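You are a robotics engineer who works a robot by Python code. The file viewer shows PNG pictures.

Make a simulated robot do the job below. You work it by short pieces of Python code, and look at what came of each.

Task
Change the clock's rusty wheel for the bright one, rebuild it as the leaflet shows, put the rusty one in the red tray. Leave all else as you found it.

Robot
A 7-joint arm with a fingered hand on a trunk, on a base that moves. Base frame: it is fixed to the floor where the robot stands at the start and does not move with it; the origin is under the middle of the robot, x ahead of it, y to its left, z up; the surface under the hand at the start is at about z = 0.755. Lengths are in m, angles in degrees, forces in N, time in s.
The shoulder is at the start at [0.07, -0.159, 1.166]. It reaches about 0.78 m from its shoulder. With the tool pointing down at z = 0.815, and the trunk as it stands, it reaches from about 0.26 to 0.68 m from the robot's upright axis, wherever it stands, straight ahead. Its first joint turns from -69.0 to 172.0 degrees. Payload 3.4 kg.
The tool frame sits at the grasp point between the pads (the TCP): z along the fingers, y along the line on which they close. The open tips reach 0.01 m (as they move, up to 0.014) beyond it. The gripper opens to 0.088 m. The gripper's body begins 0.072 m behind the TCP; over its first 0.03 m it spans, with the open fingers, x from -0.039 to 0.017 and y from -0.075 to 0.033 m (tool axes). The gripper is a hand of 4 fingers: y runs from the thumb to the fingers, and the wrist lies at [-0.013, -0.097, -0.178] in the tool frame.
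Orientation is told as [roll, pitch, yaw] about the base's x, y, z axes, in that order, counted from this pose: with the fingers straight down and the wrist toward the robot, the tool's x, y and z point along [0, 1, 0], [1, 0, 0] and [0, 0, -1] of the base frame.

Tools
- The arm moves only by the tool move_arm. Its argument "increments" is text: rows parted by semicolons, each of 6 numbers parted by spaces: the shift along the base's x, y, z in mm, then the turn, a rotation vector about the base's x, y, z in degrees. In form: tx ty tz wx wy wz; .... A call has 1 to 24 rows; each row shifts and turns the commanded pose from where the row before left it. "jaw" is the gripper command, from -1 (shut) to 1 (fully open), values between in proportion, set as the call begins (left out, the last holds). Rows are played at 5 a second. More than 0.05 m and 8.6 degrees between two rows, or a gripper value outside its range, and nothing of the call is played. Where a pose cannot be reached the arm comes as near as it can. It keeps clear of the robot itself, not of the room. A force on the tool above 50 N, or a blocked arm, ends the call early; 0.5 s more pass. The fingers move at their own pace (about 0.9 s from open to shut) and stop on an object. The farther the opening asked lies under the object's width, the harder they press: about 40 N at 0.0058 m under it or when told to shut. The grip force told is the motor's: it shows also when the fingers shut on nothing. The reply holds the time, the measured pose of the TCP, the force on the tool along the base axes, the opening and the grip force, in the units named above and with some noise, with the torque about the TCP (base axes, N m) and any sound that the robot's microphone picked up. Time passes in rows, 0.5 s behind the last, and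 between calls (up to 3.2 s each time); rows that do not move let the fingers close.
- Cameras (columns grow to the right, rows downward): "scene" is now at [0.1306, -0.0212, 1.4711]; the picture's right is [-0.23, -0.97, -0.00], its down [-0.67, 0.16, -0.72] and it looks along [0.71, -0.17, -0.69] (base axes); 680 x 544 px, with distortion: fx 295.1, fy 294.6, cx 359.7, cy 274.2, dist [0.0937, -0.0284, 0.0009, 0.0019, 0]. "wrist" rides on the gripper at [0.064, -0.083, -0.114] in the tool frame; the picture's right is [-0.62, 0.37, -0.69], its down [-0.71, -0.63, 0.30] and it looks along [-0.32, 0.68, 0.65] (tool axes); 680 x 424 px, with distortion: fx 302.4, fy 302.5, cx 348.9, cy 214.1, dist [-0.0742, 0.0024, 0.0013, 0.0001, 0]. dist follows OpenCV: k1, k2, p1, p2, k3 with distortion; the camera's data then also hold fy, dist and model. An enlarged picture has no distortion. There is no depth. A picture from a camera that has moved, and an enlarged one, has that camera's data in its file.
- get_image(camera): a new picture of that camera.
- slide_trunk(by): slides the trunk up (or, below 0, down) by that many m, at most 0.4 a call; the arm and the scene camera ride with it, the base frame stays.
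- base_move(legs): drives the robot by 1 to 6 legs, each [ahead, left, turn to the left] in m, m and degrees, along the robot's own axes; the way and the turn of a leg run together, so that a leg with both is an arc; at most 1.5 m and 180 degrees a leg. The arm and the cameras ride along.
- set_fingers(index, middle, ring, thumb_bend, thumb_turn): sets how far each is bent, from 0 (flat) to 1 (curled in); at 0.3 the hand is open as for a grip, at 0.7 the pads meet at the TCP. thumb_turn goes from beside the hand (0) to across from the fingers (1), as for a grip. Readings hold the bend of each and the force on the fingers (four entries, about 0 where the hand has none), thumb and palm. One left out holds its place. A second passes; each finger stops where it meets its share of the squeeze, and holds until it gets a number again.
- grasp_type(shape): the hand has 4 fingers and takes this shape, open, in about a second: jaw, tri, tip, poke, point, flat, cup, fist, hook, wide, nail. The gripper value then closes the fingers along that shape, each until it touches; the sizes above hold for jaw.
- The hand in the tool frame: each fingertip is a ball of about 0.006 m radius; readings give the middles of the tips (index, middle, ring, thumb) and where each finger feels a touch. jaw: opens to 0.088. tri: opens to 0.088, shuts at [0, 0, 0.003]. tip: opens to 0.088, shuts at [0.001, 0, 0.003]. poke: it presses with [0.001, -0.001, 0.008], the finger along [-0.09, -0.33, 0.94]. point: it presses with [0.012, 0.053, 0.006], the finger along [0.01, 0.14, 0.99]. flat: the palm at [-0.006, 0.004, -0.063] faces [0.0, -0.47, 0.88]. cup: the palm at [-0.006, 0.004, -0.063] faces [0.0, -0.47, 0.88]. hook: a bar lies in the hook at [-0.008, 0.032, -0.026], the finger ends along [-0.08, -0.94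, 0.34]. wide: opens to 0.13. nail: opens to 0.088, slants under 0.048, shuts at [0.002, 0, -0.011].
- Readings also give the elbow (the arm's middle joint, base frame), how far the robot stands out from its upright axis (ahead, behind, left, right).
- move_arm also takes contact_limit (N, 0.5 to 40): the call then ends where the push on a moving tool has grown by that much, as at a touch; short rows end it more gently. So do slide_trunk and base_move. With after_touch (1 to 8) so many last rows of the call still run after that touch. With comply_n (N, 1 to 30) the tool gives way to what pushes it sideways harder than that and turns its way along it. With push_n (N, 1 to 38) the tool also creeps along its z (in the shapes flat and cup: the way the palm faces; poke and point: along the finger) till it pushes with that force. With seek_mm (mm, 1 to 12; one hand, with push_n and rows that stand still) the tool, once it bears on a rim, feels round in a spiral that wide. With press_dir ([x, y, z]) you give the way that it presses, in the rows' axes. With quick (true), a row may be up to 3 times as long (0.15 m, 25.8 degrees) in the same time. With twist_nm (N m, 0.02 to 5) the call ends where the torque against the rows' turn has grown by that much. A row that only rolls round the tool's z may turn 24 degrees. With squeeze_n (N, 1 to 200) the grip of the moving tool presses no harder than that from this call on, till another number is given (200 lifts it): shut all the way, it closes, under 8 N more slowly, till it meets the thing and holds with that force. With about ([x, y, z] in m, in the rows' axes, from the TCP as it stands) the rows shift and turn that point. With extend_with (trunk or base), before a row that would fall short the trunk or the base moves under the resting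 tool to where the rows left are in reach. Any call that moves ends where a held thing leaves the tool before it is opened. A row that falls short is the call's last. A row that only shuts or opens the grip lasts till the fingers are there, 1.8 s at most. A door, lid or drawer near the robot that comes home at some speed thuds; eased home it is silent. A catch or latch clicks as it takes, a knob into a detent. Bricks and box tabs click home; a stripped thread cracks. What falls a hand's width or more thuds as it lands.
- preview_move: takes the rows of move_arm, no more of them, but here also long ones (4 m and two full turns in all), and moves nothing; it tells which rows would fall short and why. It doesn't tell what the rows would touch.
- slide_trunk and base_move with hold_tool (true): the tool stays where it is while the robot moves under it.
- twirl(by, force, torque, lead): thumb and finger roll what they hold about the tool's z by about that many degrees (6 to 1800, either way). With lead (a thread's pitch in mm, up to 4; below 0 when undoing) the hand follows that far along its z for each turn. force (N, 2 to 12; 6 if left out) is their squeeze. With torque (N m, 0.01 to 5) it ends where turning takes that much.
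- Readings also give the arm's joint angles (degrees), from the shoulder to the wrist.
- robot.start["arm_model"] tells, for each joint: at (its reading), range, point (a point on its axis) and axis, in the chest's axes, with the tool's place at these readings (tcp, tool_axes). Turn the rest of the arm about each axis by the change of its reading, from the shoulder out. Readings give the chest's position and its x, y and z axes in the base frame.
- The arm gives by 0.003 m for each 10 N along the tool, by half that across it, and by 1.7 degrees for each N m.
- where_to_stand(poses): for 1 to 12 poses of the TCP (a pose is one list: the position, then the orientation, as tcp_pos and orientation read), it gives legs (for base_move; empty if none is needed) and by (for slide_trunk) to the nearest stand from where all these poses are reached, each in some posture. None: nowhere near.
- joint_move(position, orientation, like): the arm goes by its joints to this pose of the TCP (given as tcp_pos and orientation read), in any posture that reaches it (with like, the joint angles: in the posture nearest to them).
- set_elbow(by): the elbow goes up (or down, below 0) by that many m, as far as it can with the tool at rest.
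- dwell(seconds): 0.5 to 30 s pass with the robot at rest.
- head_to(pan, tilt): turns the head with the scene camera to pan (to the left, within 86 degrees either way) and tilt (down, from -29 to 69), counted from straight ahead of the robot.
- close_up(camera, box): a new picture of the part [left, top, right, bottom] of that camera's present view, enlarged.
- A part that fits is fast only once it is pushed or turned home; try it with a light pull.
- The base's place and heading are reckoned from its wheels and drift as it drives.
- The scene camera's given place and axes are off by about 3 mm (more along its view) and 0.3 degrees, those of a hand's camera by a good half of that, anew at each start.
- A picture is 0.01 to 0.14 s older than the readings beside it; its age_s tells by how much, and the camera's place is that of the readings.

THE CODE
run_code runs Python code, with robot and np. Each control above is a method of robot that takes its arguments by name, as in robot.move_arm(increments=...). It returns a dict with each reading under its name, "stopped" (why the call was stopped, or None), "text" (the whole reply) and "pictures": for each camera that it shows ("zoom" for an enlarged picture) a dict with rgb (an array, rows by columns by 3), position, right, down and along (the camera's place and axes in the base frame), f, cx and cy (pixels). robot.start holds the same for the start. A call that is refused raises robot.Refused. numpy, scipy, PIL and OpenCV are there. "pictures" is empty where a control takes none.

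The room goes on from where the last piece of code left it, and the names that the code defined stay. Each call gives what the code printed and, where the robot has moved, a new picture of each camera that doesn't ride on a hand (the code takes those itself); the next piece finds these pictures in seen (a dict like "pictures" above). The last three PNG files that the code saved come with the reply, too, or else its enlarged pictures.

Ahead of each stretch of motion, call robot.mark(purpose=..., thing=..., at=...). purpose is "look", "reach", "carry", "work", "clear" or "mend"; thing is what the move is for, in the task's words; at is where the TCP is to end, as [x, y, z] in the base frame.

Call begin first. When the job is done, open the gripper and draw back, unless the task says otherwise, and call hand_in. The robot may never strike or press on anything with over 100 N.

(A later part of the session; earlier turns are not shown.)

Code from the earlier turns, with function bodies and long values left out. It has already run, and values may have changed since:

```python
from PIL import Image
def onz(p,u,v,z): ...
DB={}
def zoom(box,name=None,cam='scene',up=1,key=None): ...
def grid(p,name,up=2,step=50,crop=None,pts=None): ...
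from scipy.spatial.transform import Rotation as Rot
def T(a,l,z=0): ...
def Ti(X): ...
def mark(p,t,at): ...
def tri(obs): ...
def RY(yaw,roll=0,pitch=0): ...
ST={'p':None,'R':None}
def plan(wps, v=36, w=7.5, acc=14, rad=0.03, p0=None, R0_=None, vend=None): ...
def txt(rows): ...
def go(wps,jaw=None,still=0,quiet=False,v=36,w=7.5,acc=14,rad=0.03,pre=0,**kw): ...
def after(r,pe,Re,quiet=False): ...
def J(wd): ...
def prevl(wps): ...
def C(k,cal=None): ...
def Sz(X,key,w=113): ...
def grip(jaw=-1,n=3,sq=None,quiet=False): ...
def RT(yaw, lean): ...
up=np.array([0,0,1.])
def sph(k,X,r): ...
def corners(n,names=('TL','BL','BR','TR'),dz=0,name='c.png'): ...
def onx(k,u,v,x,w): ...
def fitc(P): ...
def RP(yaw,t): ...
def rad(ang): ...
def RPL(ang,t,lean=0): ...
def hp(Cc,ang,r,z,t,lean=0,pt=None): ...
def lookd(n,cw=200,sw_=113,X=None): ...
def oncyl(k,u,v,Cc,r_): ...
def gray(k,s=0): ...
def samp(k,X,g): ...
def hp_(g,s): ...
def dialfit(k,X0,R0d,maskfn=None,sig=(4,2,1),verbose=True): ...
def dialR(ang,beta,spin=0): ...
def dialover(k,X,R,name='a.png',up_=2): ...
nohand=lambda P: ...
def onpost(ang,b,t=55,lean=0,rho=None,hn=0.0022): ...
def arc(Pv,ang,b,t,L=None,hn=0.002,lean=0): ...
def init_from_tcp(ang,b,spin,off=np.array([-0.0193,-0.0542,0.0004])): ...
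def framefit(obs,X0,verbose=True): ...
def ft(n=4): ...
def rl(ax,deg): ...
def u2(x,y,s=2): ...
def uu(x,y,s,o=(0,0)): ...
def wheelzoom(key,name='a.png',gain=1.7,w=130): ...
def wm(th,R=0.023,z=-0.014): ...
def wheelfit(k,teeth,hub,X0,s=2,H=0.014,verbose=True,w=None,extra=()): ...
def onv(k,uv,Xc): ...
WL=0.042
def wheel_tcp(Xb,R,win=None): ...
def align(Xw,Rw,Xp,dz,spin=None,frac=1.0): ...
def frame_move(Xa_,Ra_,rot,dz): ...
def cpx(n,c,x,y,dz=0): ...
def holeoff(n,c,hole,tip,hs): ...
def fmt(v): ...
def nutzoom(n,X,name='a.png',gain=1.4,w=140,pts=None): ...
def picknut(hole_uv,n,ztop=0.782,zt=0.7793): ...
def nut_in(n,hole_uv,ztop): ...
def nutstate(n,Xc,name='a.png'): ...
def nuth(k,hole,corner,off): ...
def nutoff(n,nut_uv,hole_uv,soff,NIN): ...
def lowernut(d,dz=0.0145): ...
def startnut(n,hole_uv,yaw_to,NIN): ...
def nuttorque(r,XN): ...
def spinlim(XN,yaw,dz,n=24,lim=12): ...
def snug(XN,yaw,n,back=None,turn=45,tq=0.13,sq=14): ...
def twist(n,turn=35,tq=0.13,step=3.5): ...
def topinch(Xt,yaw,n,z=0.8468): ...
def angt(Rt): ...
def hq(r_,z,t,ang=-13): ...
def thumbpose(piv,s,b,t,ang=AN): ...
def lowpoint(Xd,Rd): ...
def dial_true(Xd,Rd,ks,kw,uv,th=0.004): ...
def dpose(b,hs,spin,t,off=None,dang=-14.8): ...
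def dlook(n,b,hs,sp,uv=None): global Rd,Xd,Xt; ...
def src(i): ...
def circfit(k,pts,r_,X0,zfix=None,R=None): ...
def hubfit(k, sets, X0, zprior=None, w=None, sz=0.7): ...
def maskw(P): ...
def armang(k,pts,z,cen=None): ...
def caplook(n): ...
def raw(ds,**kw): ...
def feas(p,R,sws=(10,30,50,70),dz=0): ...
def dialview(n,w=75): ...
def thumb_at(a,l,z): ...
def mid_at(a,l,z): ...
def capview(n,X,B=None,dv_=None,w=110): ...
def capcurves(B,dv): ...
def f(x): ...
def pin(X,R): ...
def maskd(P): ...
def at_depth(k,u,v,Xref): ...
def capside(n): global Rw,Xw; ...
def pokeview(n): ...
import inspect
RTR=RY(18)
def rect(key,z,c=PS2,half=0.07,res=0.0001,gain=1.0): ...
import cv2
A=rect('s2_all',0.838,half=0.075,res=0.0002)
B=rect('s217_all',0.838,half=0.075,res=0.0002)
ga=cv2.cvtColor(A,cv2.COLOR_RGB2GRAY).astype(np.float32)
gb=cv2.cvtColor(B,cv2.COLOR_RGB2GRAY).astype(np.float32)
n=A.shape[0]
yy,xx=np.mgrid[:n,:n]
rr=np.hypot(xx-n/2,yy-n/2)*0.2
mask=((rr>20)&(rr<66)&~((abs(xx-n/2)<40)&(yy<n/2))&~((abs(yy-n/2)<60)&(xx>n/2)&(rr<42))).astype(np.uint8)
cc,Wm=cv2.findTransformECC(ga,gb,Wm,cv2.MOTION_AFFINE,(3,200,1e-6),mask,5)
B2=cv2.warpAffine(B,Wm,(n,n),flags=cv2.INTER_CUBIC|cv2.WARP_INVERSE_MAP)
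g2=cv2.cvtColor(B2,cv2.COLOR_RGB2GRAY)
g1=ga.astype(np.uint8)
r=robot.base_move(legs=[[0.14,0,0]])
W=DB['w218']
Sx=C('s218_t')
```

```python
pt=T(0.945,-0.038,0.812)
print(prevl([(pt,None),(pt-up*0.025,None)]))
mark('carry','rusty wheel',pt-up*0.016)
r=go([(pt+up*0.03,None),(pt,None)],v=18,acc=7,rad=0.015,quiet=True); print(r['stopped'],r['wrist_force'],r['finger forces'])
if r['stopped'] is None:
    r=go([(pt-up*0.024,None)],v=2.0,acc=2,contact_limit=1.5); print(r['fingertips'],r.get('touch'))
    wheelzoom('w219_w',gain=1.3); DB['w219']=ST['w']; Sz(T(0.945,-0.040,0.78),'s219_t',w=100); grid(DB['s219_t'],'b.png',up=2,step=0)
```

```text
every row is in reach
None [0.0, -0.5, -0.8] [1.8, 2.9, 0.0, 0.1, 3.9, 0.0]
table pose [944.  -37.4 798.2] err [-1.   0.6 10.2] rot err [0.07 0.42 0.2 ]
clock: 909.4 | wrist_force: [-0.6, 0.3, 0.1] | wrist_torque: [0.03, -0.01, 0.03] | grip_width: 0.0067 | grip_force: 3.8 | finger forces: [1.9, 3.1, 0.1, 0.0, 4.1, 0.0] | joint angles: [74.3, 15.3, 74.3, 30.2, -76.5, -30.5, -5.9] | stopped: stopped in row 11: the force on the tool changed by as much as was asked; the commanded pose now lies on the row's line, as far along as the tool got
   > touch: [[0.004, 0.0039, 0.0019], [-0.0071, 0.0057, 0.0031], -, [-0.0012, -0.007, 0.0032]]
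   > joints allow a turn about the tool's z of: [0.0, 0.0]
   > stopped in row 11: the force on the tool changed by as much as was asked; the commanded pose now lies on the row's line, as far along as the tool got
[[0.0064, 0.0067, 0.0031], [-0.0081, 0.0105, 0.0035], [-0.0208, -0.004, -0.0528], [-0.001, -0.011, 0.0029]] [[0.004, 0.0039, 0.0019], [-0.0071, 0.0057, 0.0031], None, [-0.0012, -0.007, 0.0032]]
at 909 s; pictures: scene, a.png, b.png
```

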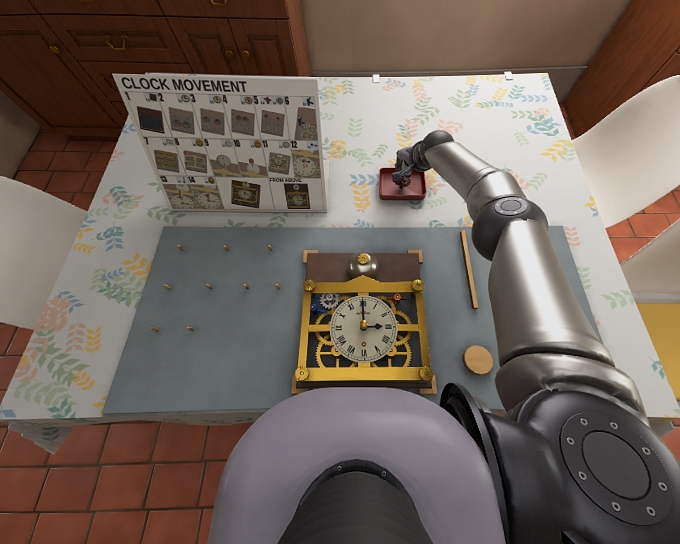

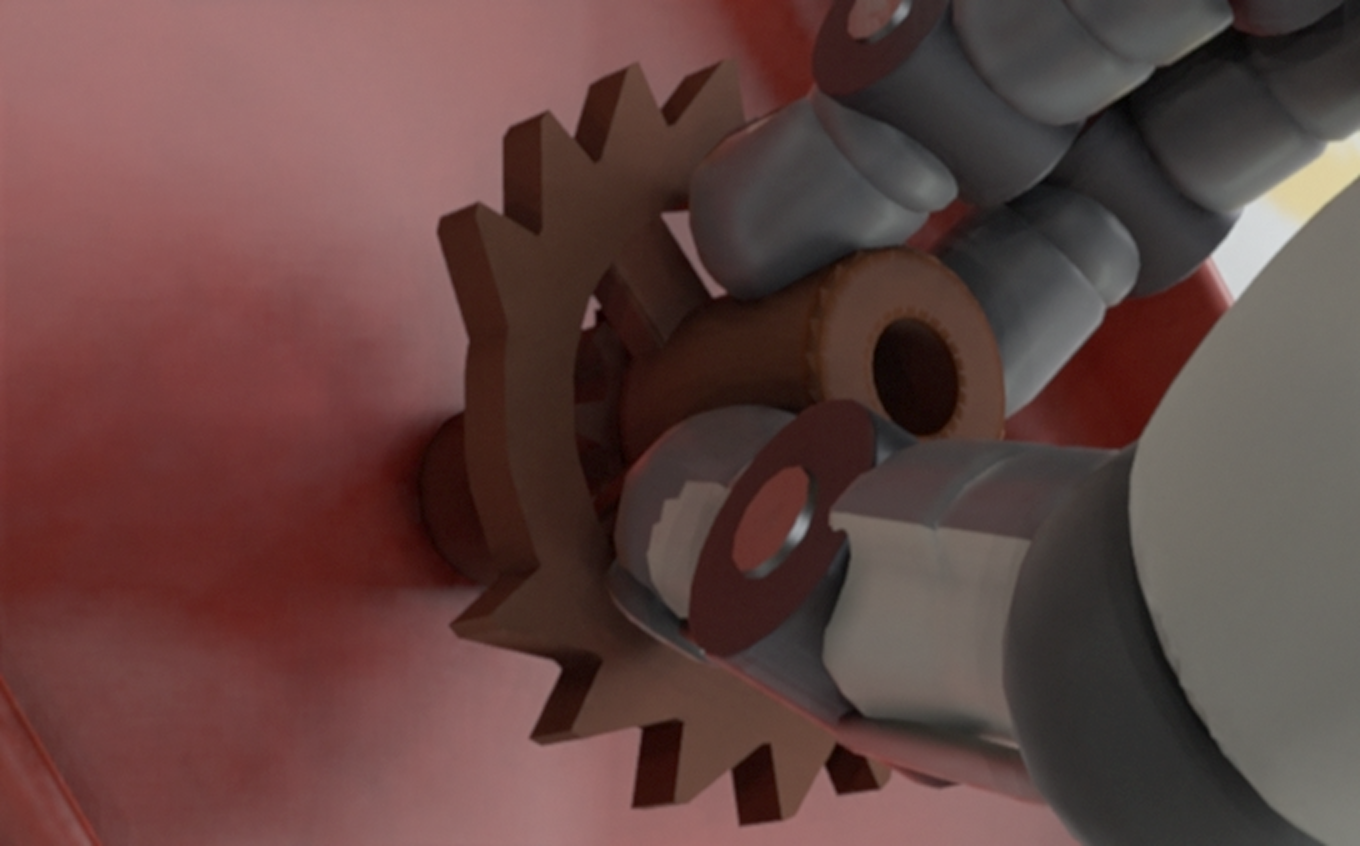

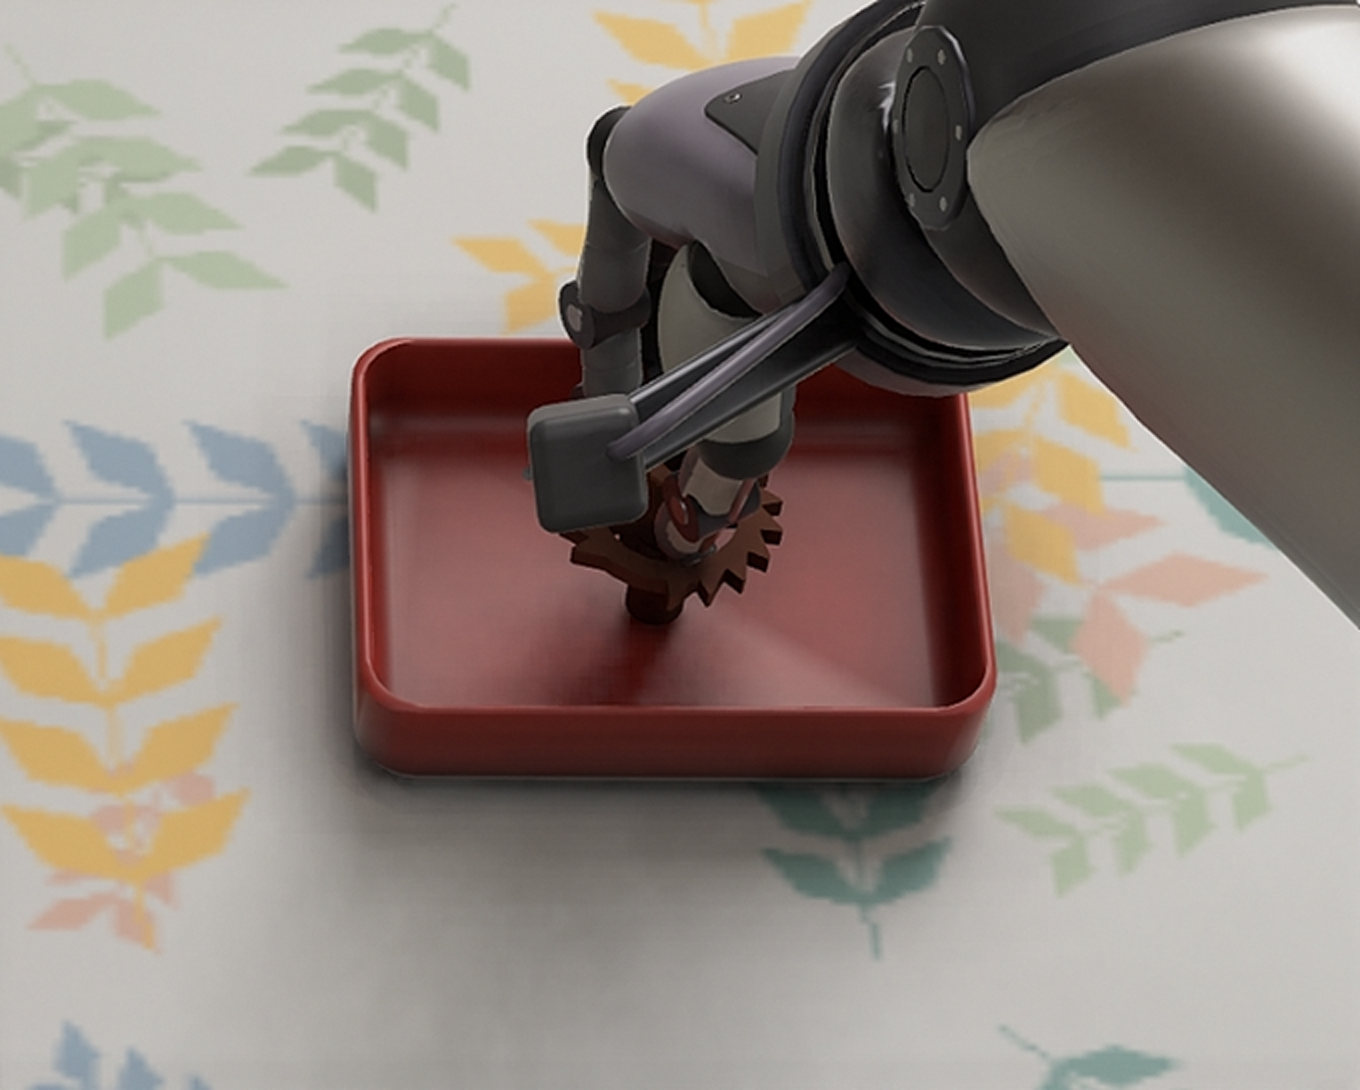

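```python
mark('clear','rusty wheel',ST['p']+up*0.07)
r=grip(J(0.036),3,quiet=True); print(r['finger forces'],r['wrist_force'],r['fingertips'],r.get('touch'),[l for l in r['text'].split('\n') if 'sound' in l or 'hear' in l])
wheelzoom('w220_w',gain=1.3); DB['w220']=ST['w']; Sz(T(0.945,-0.040,0.78),'s220_t',w=100); grid(DB['s220_t'],'b.png',up=2,step=0)
```

```text
[0.1, 0.0, 0.1, 0.0, 0.0, 0.0] [0.0, -0.7, -0.7] [[0.0071, 0.0236, 0.0029], [-0.0084, 0.0239, 0.0029], [-0.0205, -0.0059, -0.0464], [0.0, -0.0256, 0.0032]] None []
at 911 s; pictures: scene, a.png, b.png
```

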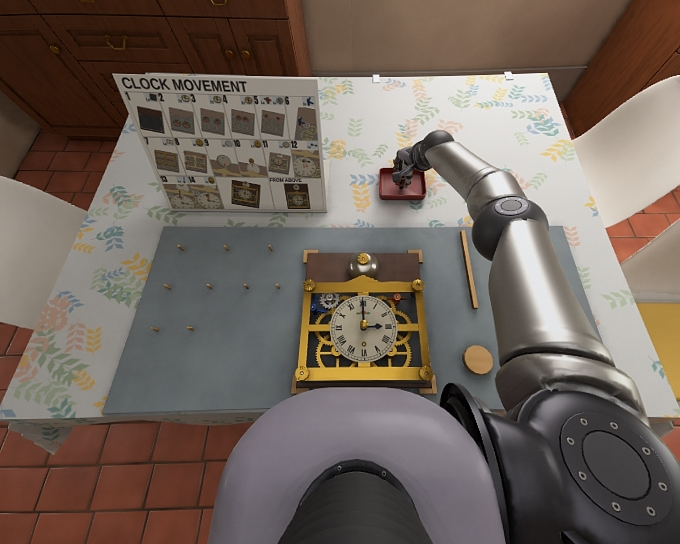

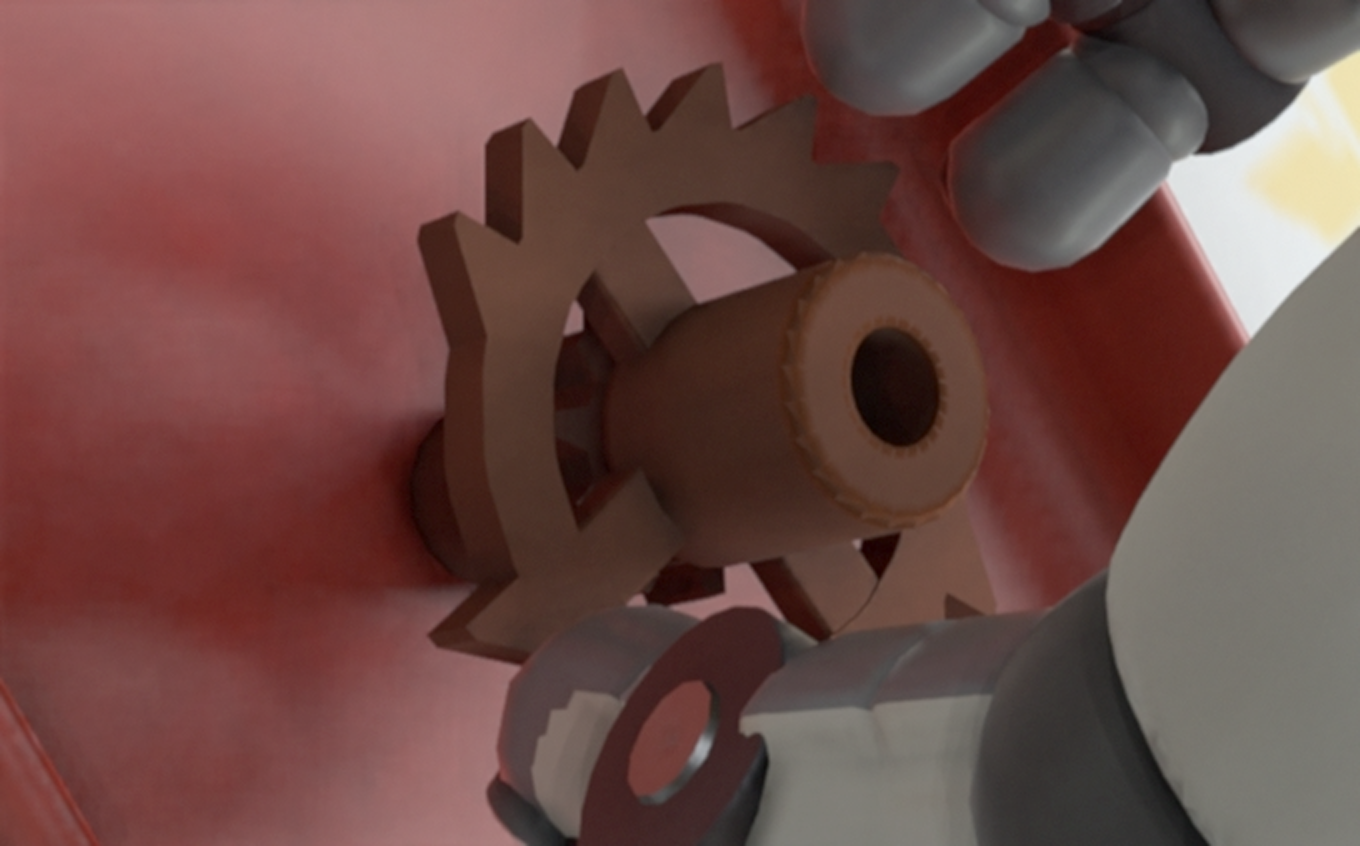

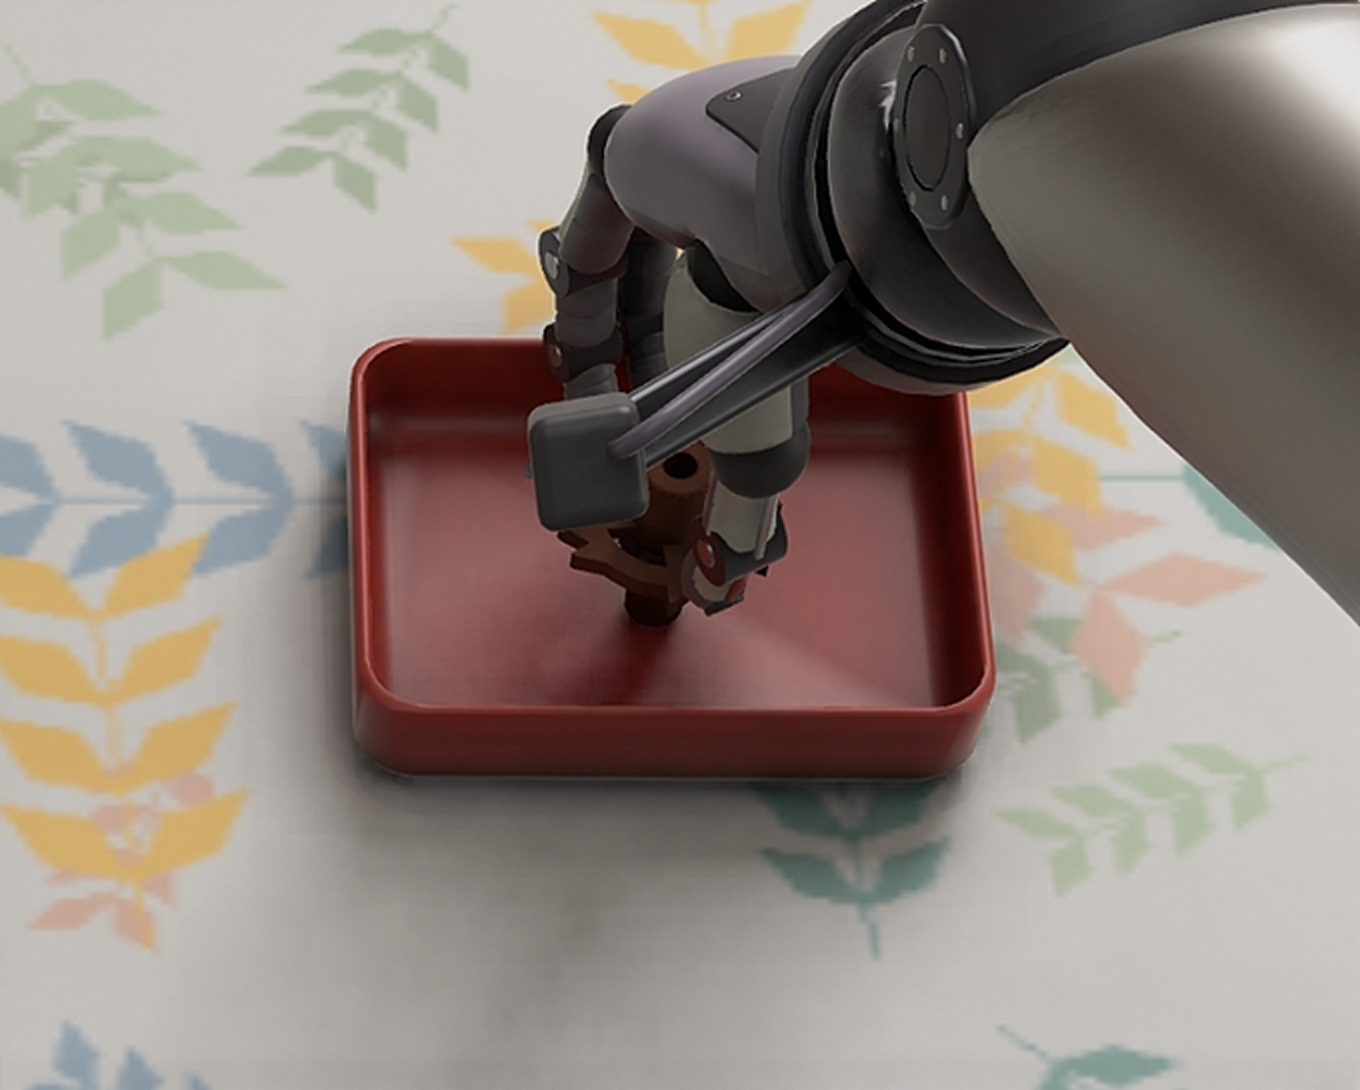

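```python
pend=T(0.76,-0.24,0.97)
mark('clear','rusty wheel',pend)
wps=[(ST['p']+up*0.075,None),(pend,RY(10))]
t=prevl(wps); print(t)
rows,pe_,Re_=plan(wps,v=30,w=7.5,acc=9,rad=0.03); print(len(rows),np.cumsum(rows[:,2]).round())
if t.startswith('every'):
    r=robot.move_arm(increments=txt(rows),jaw=1); after(r,pe_,Re_); print(r['text'])
    zoom([355,140,455,220],name='a.png',up=2); zoom([270,235,460,400],name='b.png',up=2)
    DB['s221']=robot.get_image(camera='scene')['pictures']['scene']; Image.fromarray(DB['s221']['rgb']).resize((1360,1088),Image.LANCZOS).save('c.png')
```

```text
every row is in reach
16 [  5.  18.  40.  67.  84.  94. 103. 112. 121. 131. 140. 149. 158. 166.
 170. 172.]
table pose [ 759.4 -243.1  968.8] err [-0.6 -3.1 -1.2] rot err [ 0.19 -0.11  0.13]
clock: 915.3 | wrist_force: [0.0, 0.7, 0.7] | wrist_torque: [0.02, 0.0, -0.01] | grip_width: 0.0811 | grip_force: 0.0 | finger forces: [0.0, 0.0, 0.0, 0.1, 0.0, 0.0] | joint angles: [116.7, 82.1, 57.5, 104.5, -97.1, -47.1, 15.1] | stopped: None
   > joints allow a turn about the tool's z of: [170.0, -160.0]
clock: 915.3
tcp_pos: [0.701, -0.3799, 0.9706]
orientation: [0.1, -0.1, -0.8]
wrist_force: [0.0, 0.7, 0.7]
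wrist_torque: [0.02, 0.0, -0.01]
grip_width: 0.0811
grip_force: 0.0
shape: tri
bend: [0.31, 0.3, 0.95, 0.35, 0.97]
finger forces: [0.0, 0.0, 0.0, 0.1, 0.0, 0.0]
fingertips: [[0.0073, 0.0478, 0.0024], [-0.0071, 0.0496, 0.0034], [-0.0205, -0.0059, -0.0464], [0.0001, -0.0502, 0.001]]
joint angles: [116.7, 82.1, 57.5, 104.5, -97.1, -47.1, 15.1]
elbow: [0.3132, -0.4107, 1.1836]
joints allow a turn about the tool's z of: [170.0, -160.0]
trunk travel left (down, up): [-0.792, 0.048]
robot x, y, heading: [0.2684, 0.0357, -10.6]
stands out: [0.572, 0.25, 0.257, 0.497]
chest position: [0.2645, 0.0343, 1.1672]
chest axes: [[0.9821, -0.1882, -0.0003], [0.1882, 0.9821, 0.0018], [-0.0001, -0.0018, 1.0]]
head pan, tilt: [0.0, 66.0]
at 918 s; pictures: scene, a.png, b.png, c.png
```

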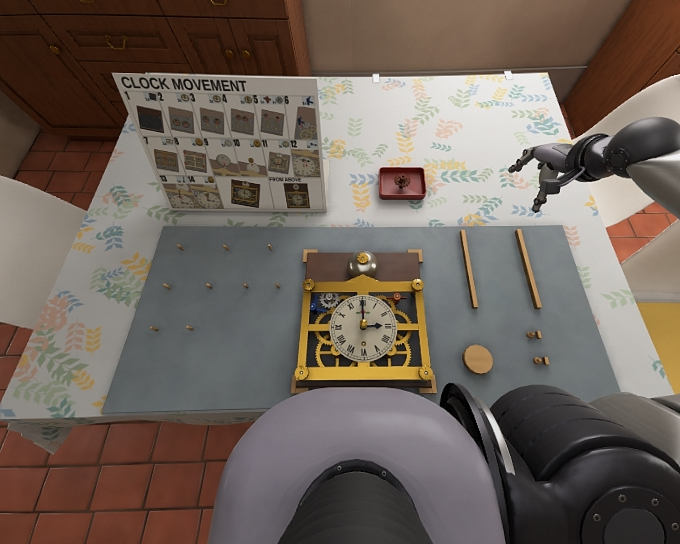

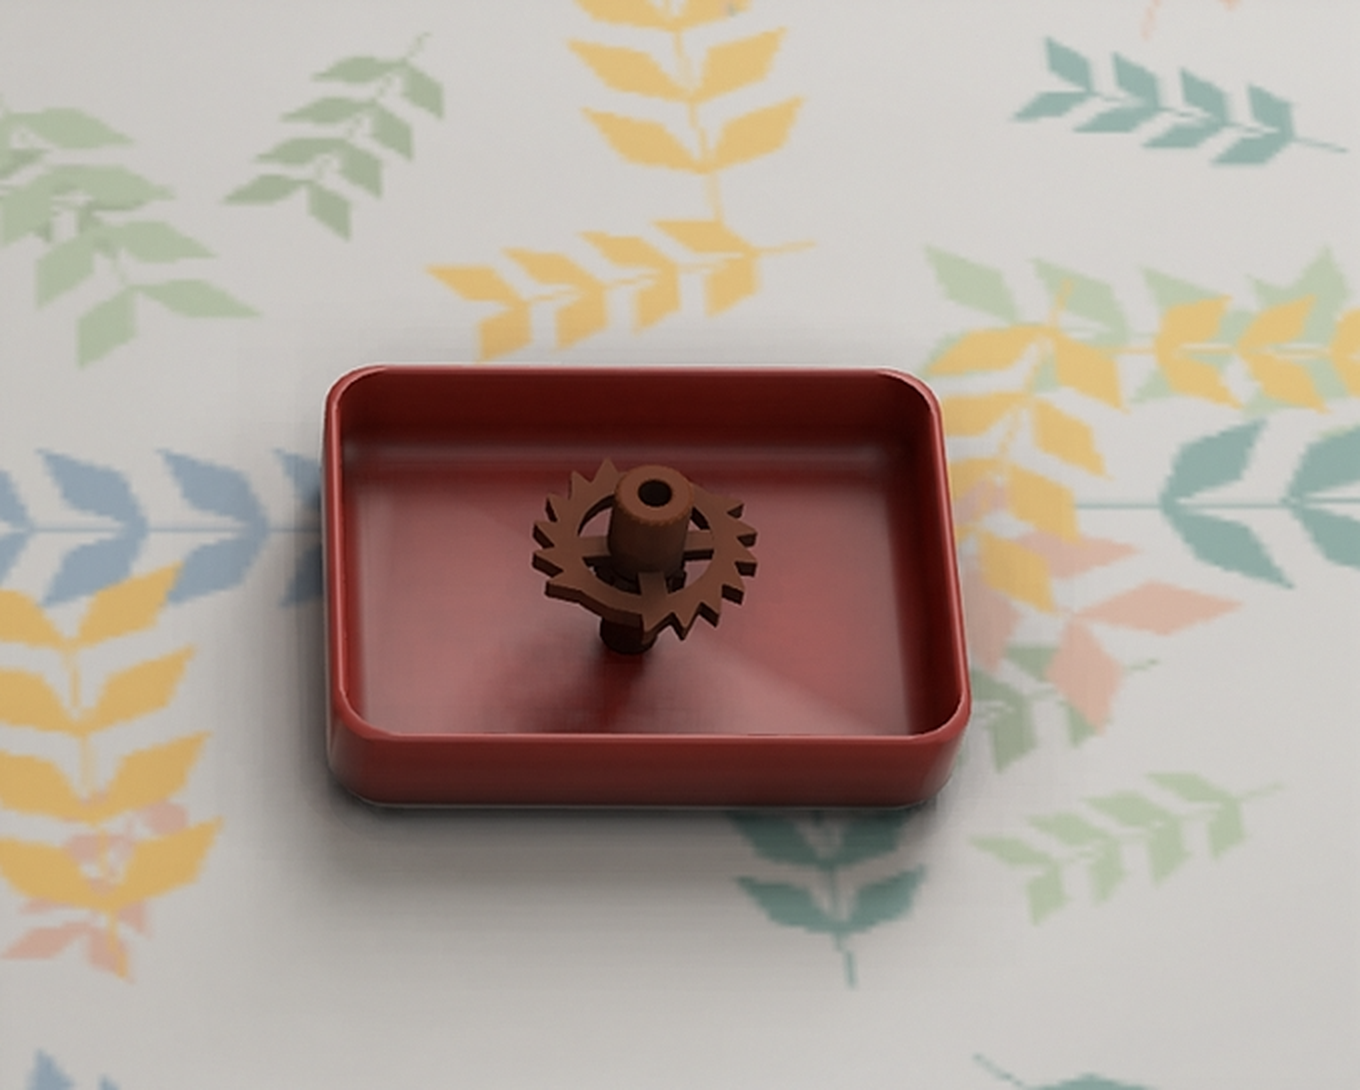

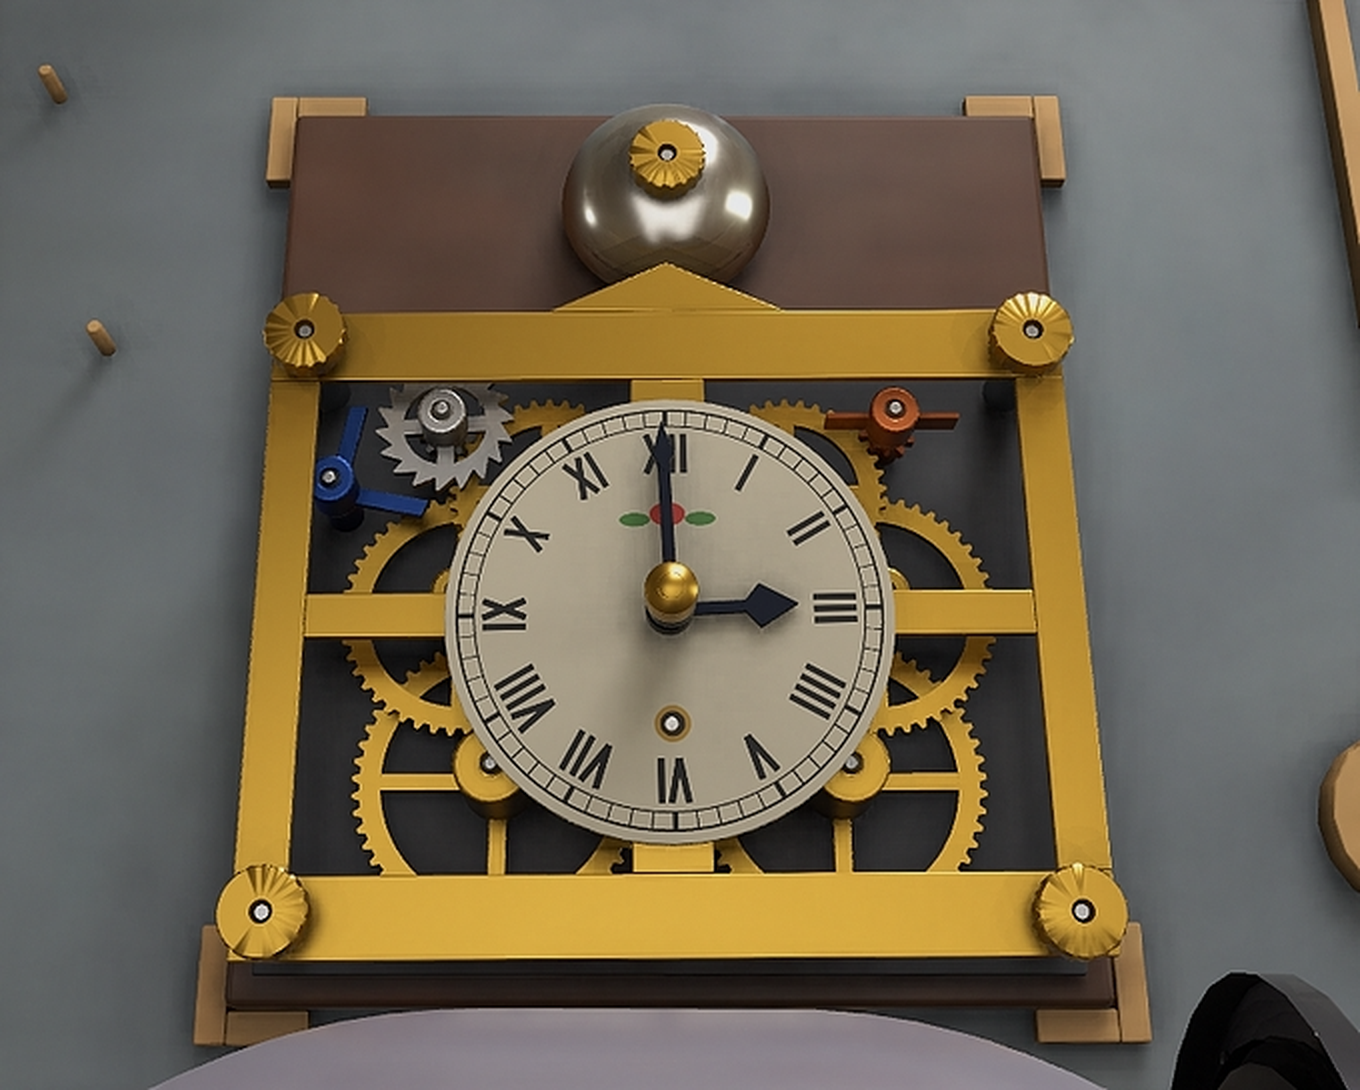

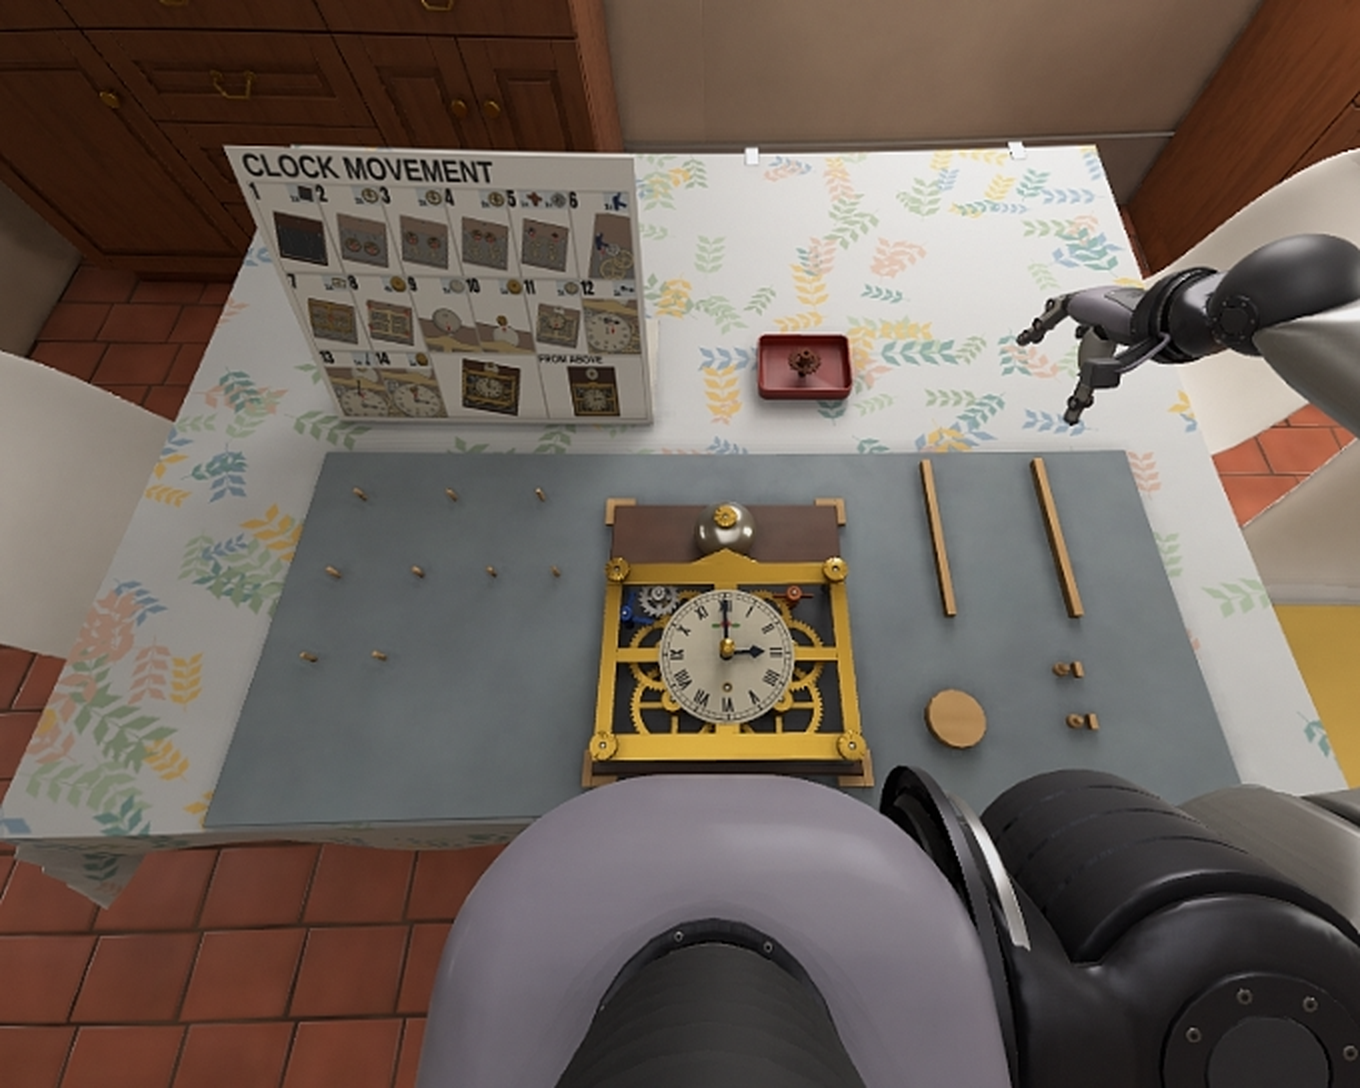

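```python
A=rect('s2_all',0.835,half=0.135,res=0.0002); B=rect('s217_all',0.835,half=0.135,res=0.0002)
ga=cv2.cvtColor(A,cv2.COLOR_RGB2GRAY).astype(np.float32); gb=cv2.cvtColor(B,cv2.COLOR_RGB2GRAY).astype(np.float32)
n=A.shape[0]; yy,xx=np.mgrid[:n,:n]; da=abs(yy-n/2)*0.2; dl=abs(xx-n/2)*0.2
mask=((((da>68)&(da<100)&(dl<85))|((dl>95)&(dl<122)&(da<65)))).astype(np.uint8)
Wm=np.eye(2,3,dtype=np.float32)
cc,Wm=cv2.findTransformECC(ga,gb,Wm,cv2.MOTION_EUCLIDEAN,(3,200,1e-6),mask,9); print(cc,Wm)
B2=cv2.warpAffine(B,Wm,(n,n),flags=cv2.INTER_CUBIC|cv2.WARP_INVERSE_MAP)
g2=cv2.cvtColor(B2,cv2.COLOR_RGB2GRAY); g1=ga.astype(np.uint8)
Image.fromarray(np.dstack([g1,g2,g2])).save('b.png')
```

```text
0.9742724549208036 [[ 9.9999821e-01  1.8996004e-03 -2.8880265e+00]
 [-1.8996004e-03  9.9999821e-01  6.6929531e+00]]
at 918 s; pictures: b.png
```

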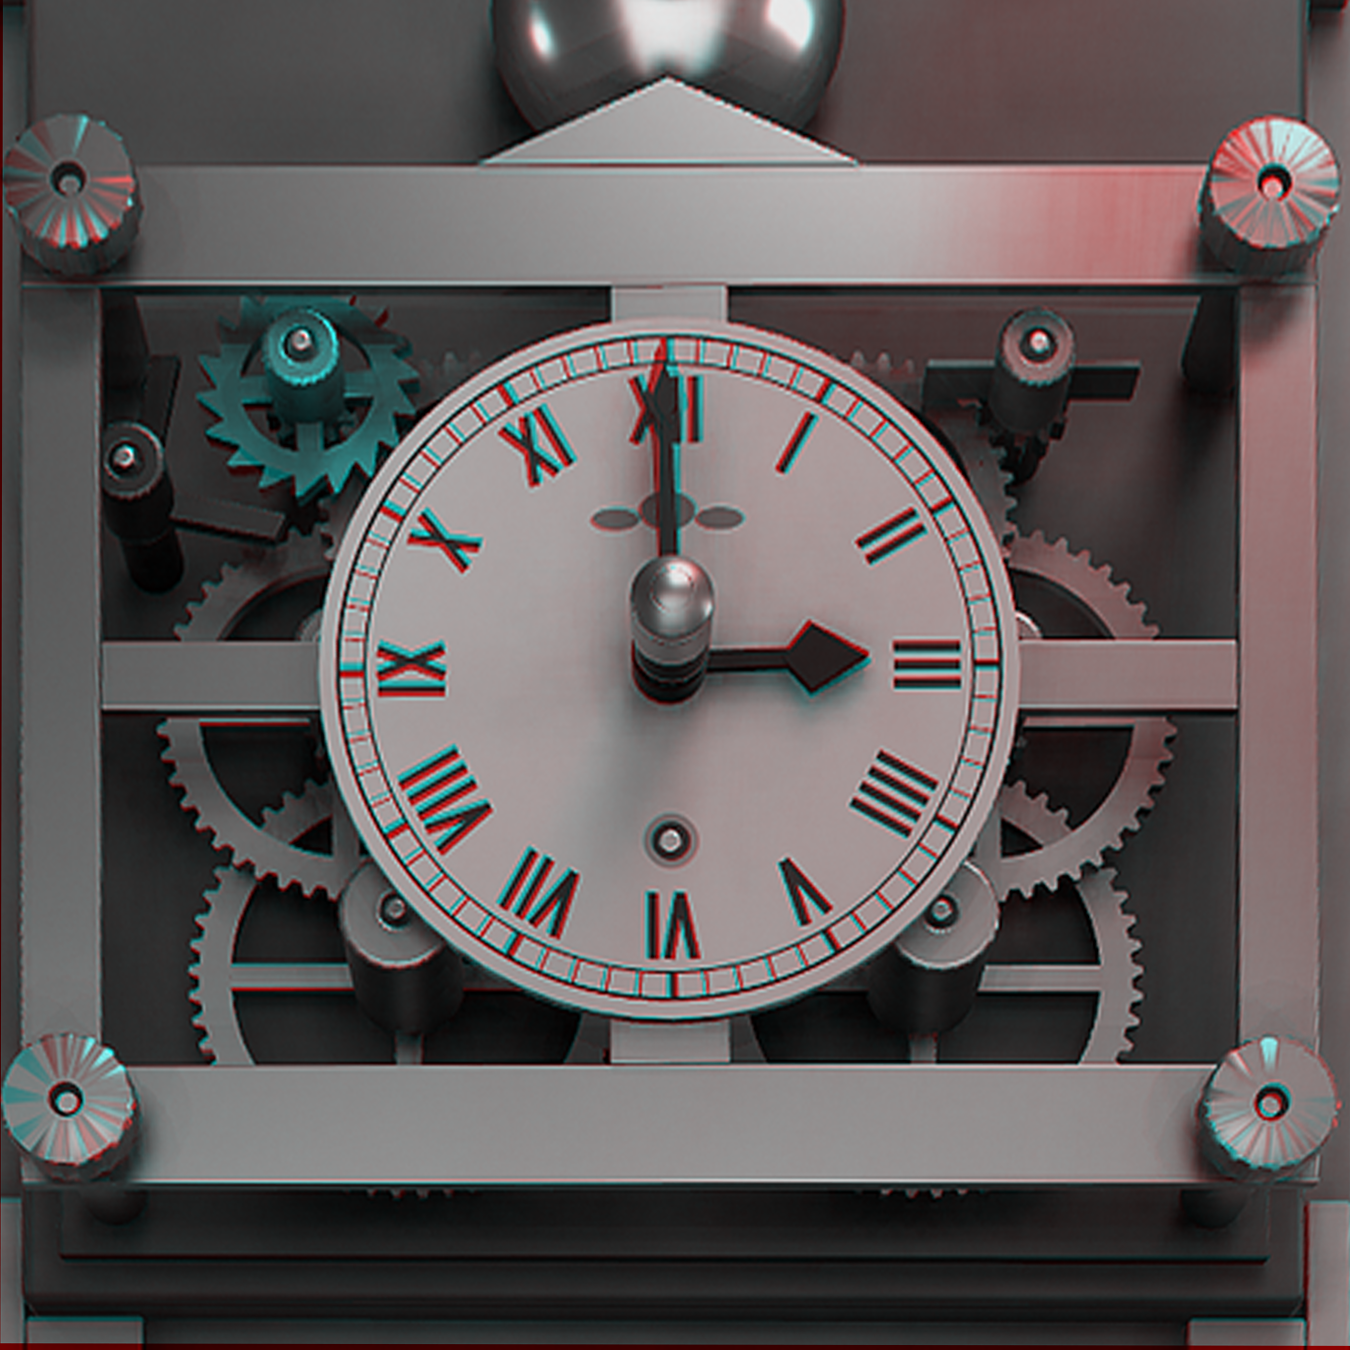

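Request:
hand_in()

```text
Handed in.
```

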